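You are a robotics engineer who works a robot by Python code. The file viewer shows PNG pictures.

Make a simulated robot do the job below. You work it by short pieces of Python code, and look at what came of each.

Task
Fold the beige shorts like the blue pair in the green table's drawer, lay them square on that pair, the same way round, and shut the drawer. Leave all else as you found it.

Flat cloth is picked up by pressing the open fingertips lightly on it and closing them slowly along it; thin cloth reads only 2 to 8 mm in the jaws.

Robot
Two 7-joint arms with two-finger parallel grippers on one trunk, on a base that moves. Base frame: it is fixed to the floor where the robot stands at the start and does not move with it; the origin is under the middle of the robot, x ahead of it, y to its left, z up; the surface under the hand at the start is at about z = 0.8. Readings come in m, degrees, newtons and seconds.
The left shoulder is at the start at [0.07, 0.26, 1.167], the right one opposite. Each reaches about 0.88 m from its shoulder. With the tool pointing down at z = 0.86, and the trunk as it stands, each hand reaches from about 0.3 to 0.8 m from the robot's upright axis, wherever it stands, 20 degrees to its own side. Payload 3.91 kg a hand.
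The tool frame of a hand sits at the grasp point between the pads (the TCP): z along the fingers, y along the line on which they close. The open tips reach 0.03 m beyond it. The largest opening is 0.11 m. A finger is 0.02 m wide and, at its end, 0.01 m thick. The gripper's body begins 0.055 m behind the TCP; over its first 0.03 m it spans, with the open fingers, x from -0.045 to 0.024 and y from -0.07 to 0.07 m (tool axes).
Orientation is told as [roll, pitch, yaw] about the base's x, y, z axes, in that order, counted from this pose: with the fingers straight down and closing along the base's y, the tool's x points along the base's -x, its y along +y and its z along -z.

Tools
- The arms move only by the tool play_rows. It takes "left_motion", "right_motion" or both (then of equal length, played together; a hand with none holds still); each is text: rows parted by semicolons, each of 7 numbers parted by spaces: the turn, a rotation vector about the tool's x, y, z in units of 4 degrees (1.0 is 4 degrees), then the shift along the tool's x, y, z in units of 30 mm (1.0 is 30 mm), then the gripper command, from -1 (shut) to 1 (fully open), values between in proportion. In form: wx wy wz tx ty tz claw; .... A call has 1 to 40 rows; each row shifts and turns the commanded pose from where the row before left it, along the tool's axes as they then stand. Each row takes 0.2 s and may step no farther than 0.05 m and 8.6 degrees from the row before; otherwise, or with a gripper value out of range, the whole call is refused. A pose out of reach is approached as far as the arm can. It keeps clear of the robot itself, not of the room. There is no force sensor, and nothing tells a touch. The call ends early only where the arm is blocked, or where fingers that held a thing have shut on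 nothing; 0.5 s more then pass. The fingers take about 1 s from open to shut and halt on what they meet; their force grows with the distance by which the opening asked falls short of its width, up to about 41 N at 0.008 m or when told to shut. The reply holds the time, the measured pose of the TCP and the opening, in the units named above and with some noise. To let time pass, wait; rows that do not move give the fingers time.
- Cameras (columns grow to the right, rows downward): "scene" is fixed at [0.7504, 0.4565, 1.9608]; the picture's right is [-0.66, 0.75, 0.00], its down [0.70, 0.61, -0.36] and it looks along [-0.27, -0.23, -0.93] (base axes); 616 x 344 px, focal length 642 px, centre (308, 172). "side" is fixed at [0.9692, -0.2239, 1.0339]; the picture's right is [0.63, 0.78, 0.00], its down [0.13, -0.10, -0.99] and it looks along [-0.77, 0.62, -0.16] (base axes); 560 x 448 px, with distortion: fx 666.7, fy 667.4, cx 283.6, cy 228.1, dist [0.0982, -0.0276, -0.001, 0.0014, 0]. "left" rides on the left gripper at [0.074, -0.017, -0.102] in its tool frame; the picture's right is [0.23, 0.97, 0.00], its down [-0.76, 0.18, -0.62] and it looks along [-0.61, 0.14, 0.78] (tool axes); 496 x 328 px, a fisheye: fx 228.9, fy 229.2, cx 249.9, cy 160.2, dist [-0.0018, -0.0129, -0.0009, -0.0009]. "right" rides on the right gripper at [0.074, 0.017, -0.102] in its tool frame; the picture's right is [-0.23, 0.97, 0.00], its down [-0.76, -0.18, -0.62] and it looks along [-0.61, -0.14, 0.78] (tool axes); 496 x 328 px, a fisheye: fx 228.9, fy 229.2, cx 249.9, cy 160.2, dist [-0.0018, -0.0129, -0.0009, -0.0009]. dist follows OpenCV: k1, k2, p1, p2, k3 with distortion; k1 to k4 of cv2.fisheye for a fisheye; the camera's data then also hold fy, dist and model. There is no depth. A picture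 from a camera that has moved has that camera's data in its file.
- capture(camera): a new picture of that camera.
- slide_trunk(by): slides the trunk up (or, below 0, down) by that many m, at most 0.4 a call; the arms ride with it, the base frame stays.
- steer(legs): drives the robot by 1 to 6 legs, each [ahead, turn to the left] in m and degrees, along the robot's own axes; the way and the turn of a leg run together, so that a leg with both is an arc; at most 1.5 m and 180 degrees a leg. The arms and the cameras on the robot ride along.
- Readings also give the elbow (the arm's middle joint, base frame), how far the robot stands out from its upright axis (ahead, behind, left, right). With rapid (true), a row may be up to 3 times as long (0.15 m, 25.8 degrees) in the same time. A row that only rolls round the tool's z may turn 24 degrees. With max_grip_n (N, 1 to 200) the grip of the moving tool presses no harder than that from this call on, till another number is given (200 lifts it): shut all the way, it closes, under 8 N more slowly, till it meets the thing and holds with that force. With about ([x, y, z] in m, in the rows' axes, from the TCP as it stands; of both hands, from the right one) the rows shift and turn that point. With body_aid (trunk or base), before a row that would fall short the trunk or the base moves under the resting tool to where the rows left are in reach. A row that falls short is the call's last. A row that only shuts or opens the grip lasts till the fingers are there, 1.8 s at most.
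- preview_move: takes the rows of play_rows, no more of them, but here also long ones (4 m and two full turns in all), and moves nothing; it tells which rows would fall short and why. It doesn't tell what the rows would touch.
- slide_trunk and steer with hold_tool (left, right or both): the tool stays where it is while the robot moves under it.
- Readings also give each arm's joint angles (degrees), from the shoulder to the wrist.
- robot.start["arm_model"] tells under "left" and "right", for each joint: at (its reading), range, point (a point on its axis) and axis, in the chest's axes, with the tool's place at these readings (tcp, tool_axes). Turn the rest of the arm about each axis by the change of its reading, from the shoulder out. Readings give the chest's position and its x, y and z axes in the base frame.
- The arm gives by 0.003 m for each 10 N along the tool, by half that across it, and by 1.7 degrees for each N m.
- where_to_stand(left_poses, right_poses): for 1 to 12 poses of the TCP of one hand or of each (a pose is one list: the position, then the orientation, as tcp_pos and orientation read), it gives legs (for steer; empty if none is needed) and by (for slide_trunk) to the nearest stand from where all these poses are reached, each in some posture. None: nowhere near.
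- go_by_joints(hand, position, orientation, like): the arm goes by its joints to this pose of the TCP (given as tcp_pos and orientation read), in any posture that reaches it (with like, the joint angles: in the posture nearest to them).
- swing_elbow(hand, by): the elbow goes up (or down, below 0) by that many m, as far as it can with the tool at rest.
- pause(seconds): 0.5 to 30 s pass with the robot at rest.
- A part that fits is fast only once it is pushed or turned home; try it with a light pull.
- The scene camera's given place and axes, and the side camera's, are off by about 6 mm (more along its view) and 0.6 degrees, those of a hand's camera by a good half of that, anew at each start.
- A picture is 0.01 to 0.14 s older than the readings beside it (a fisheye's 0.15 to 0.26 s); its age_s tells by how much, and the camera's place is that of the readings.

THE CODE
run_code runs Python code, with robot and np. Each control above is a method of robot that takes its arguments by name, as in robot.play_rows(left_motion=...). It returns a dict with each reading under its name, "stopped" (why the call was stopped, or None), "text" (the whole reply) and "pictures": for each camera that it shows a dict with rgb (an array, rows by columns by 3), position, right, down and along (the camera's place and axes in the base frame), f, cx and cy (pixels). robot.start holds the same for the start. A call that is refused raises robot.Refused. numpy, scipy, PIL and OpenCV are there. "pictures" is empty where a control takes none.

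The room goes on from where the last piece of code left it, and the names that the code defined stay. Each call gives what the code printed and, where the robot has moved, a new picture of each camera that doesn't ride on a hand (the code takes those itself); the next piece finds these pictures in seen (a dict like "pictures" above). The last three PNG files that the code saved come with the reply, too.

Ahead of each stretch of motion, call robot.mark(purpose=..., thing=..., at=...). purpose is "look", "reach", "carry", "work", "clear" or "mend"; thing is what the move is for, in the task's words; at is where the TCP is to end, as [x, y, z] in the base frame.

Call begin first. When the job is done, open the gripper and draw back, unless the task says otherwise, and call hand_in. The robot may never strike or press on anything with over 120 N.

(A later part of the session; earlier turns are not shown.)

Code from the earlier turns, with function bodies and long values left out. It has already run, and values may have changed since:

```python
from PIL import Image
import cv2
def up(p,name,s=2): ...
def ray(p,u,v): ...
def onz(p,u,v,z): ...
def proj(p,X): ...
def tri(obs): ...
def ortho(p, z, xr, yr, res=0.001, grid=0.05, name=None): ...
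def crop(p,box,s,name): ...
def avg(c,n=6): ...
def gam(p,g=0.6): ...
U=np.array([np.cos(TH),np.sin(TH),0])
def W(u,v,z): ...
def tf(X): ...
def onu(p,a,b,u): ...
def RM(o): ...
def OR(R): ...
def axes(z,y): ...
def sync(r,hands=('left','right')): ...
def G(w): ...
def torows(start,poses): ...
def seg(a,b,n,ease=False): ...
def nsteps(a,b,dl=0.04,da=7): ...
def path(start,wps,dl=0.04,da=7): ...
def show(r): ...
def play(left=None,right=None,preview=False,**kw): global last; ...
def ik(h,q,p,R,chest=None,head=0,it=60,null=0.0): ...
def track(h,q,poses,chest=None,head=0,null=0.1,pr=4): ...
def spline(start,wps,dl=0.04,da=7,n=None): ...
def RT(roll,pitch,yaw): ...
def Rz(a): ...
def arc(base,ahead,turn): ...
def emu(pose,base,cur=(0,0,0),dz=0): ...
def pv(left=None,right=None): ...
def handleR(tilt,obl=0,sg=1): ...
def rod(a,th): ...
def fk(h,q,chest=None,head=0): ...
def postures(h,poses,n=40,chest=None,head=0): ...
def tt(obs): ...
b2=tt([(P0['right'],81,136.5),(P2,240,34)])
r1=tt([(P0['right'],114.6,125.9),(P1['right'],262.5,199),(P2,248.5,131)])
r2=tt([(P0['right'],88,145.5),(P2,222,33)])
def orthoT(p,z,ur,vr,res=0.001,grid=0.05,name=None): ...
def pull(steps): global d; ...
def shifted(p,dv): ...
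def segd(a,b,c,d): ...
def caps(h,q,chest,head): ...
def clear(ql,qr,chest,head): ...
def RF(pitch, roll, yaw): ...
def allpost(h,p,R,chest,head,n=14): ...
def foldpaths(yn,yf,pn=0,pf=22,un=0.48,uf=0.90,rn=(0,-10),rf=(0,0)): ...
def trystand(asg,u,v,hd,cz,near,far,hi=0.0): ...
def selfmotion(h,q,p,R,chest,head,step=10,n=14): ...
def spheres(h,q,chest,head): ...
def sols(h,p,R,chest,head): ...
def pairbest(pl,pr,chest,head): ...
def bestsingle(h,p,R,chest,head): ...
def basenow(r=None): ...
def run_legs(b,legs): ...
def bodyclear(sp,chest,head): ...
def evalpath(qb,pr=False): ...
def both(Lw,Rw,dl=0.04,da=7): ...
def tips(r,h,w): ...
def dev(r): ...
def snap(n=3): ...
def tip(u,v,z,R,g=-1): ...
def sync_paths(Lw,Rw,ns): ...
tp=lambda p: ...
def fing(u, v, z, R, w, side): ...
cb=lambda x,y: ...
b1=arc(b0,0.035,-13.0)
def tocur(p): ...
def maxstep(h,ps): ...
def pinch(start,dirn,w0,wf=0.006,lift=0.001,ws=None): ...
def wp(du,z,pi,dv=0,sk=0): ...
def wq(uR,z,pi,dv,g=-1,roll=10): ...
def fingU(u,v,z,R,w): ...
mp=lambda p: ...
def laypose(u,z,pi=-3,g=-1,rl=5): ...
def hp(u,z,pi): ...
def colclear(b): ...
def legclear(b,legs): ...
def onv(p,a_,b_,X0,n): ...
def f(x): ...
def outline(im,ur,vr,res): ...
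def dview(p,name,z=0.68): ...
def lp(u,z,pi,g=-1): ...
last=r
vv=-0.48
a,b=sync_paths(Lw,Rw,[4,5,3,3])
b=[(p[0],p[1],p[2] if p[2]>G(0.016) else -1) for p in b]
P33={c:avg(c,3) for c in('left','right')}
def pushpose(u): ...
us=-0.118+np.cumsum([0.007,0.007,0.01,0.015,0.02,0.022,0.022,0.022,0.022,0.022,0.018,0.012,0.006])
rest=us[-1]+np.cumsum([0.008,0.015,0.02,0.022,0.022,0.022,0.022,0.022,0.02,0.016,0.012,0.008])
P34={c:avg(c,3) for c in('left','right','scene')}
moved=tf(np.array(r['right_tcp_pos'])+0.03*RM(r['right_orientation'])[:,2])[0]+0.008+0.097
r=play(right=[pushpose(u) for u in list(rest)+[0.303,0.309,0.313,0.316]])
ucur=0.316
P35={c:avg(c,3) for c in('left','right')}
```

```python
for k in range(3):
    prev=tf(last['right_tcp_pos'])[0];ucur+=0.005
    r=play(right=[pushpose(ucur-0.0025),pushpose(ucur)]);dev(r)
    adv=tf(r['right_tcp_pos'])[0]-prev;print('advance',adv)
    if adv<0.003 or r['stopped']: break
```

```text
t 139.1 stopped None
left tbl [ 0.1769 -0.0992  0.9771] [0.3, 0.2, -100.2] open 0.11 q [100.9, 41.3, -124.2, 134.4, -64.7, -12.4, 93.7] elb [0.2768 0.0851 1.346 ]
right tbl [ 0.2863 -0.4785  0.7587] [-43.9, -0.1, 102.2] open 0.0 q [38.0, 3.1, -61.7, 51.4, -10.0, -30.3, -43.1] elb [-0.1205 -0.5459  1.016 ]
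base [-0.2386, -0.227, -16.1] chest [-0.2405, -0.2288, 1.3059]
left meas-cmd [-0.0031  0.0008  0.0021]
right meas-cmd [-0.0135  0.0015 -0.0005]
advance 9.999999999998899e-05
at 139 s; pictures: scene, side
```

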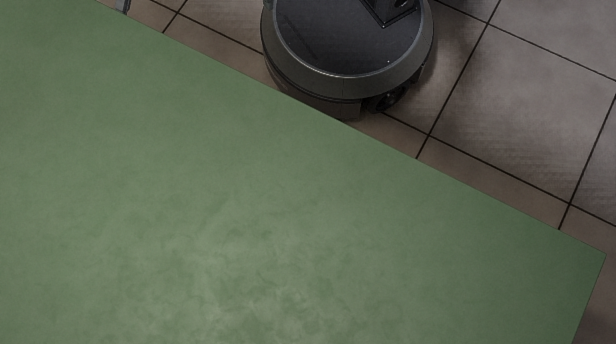

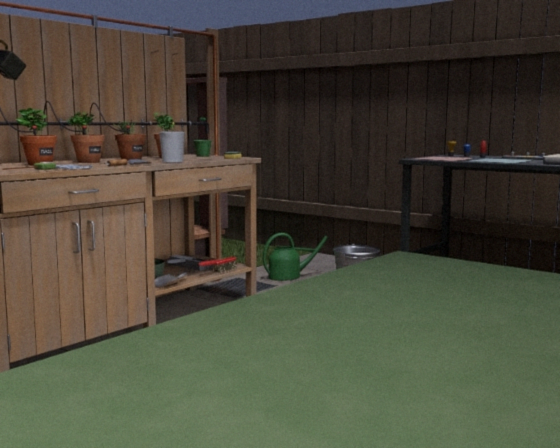

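```python
Rw=[tip(0.285,vv,0.748,RF(45,0,90),-1),tip(0.235,vv,0.795,RF(42,0,90),-0.5),tip(0.14,vv,0.86,RF(30,0,90),1)]
_,b=sync_paths(None,Rw,[2,3,5]);print(pv(right=b))
robot.mark(purpose='clear',thing="the shut drawer",at=[float(x) for x in b[-1][0]])
r=play(right=b);dev(r)
P36={c:avg(c,4) for c in('left','right')}
im=np.array(Image.fromarray(gam(P36['right'],0.7)['rgb']).resize((992,656),Image.LANCZOS))
for u_,v_ in proj(P36['right'],[b1 if np.ndim(b1)==1 and len(b1)==3 and abs(b1[2])<1 else r1,b2,r1,r2]): cv2.circle(im,(int(u_*2+1),int(v_*2+1)),3,(255,0,0),-1)
Image.fromarray(im).save('right.png');crop(gam(P36['left'],0.7),(270,60,400,220),6,'left.png')
```

```text
every row is in reach
t 141.6 stopped None
left tbl [ 0.1801 -0.0999  0.9754] [0.0, 0.1, -100.2] open 0.11 q [100.8, 41.3, -124.2, 134.3, -64.6, -12.4, 93.6] elb [0.2771 0.0861 1.345 ]
right tbl [ 0.1245 -0.4799  0.8872] [-30.2, 0.0, 102.0] open 0.11 q [38.2, 19.1, -51.2, 104.7, -80.1, -60.8, 19.9] elb [-0.1742 -0.6397  1.031 ]
base [-0.2384, -0.227, -16.1] chest [-0.236, -0.2291, 1.3062]
left meas-cmd [0.0001 0.0001 0.0004]
right meas-cmd [-0.0005  0.0001  0.0012]
at 142 s; pictures: scene, side, right.png, left.png
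```

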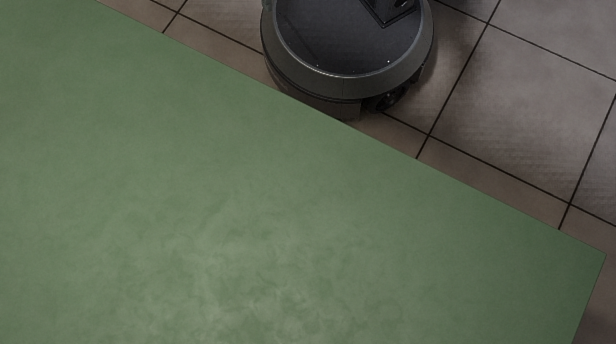

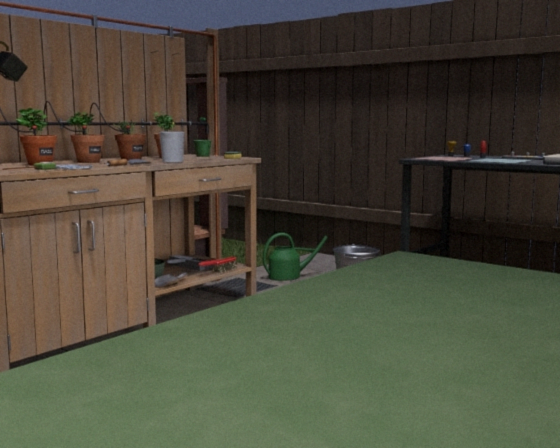

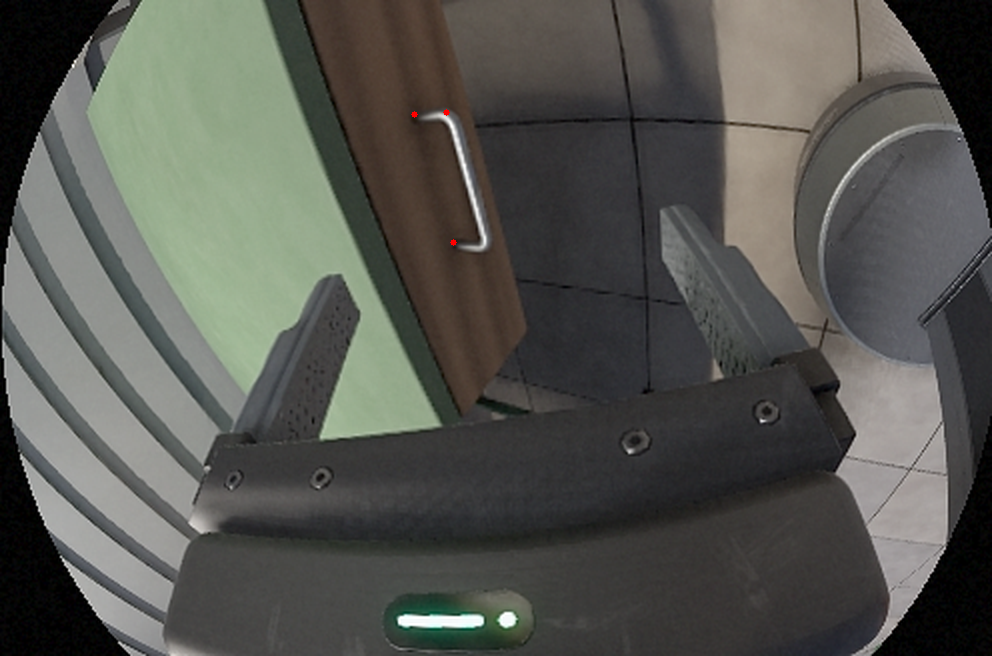

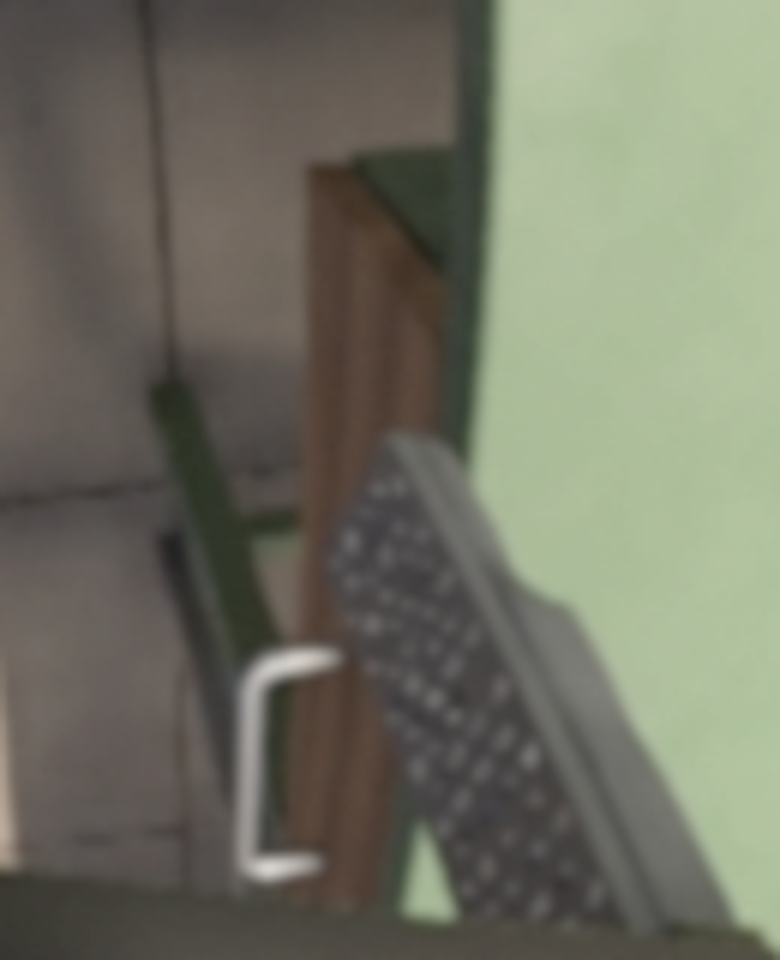

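Request:
hand_in()

```text
Handed in.
```

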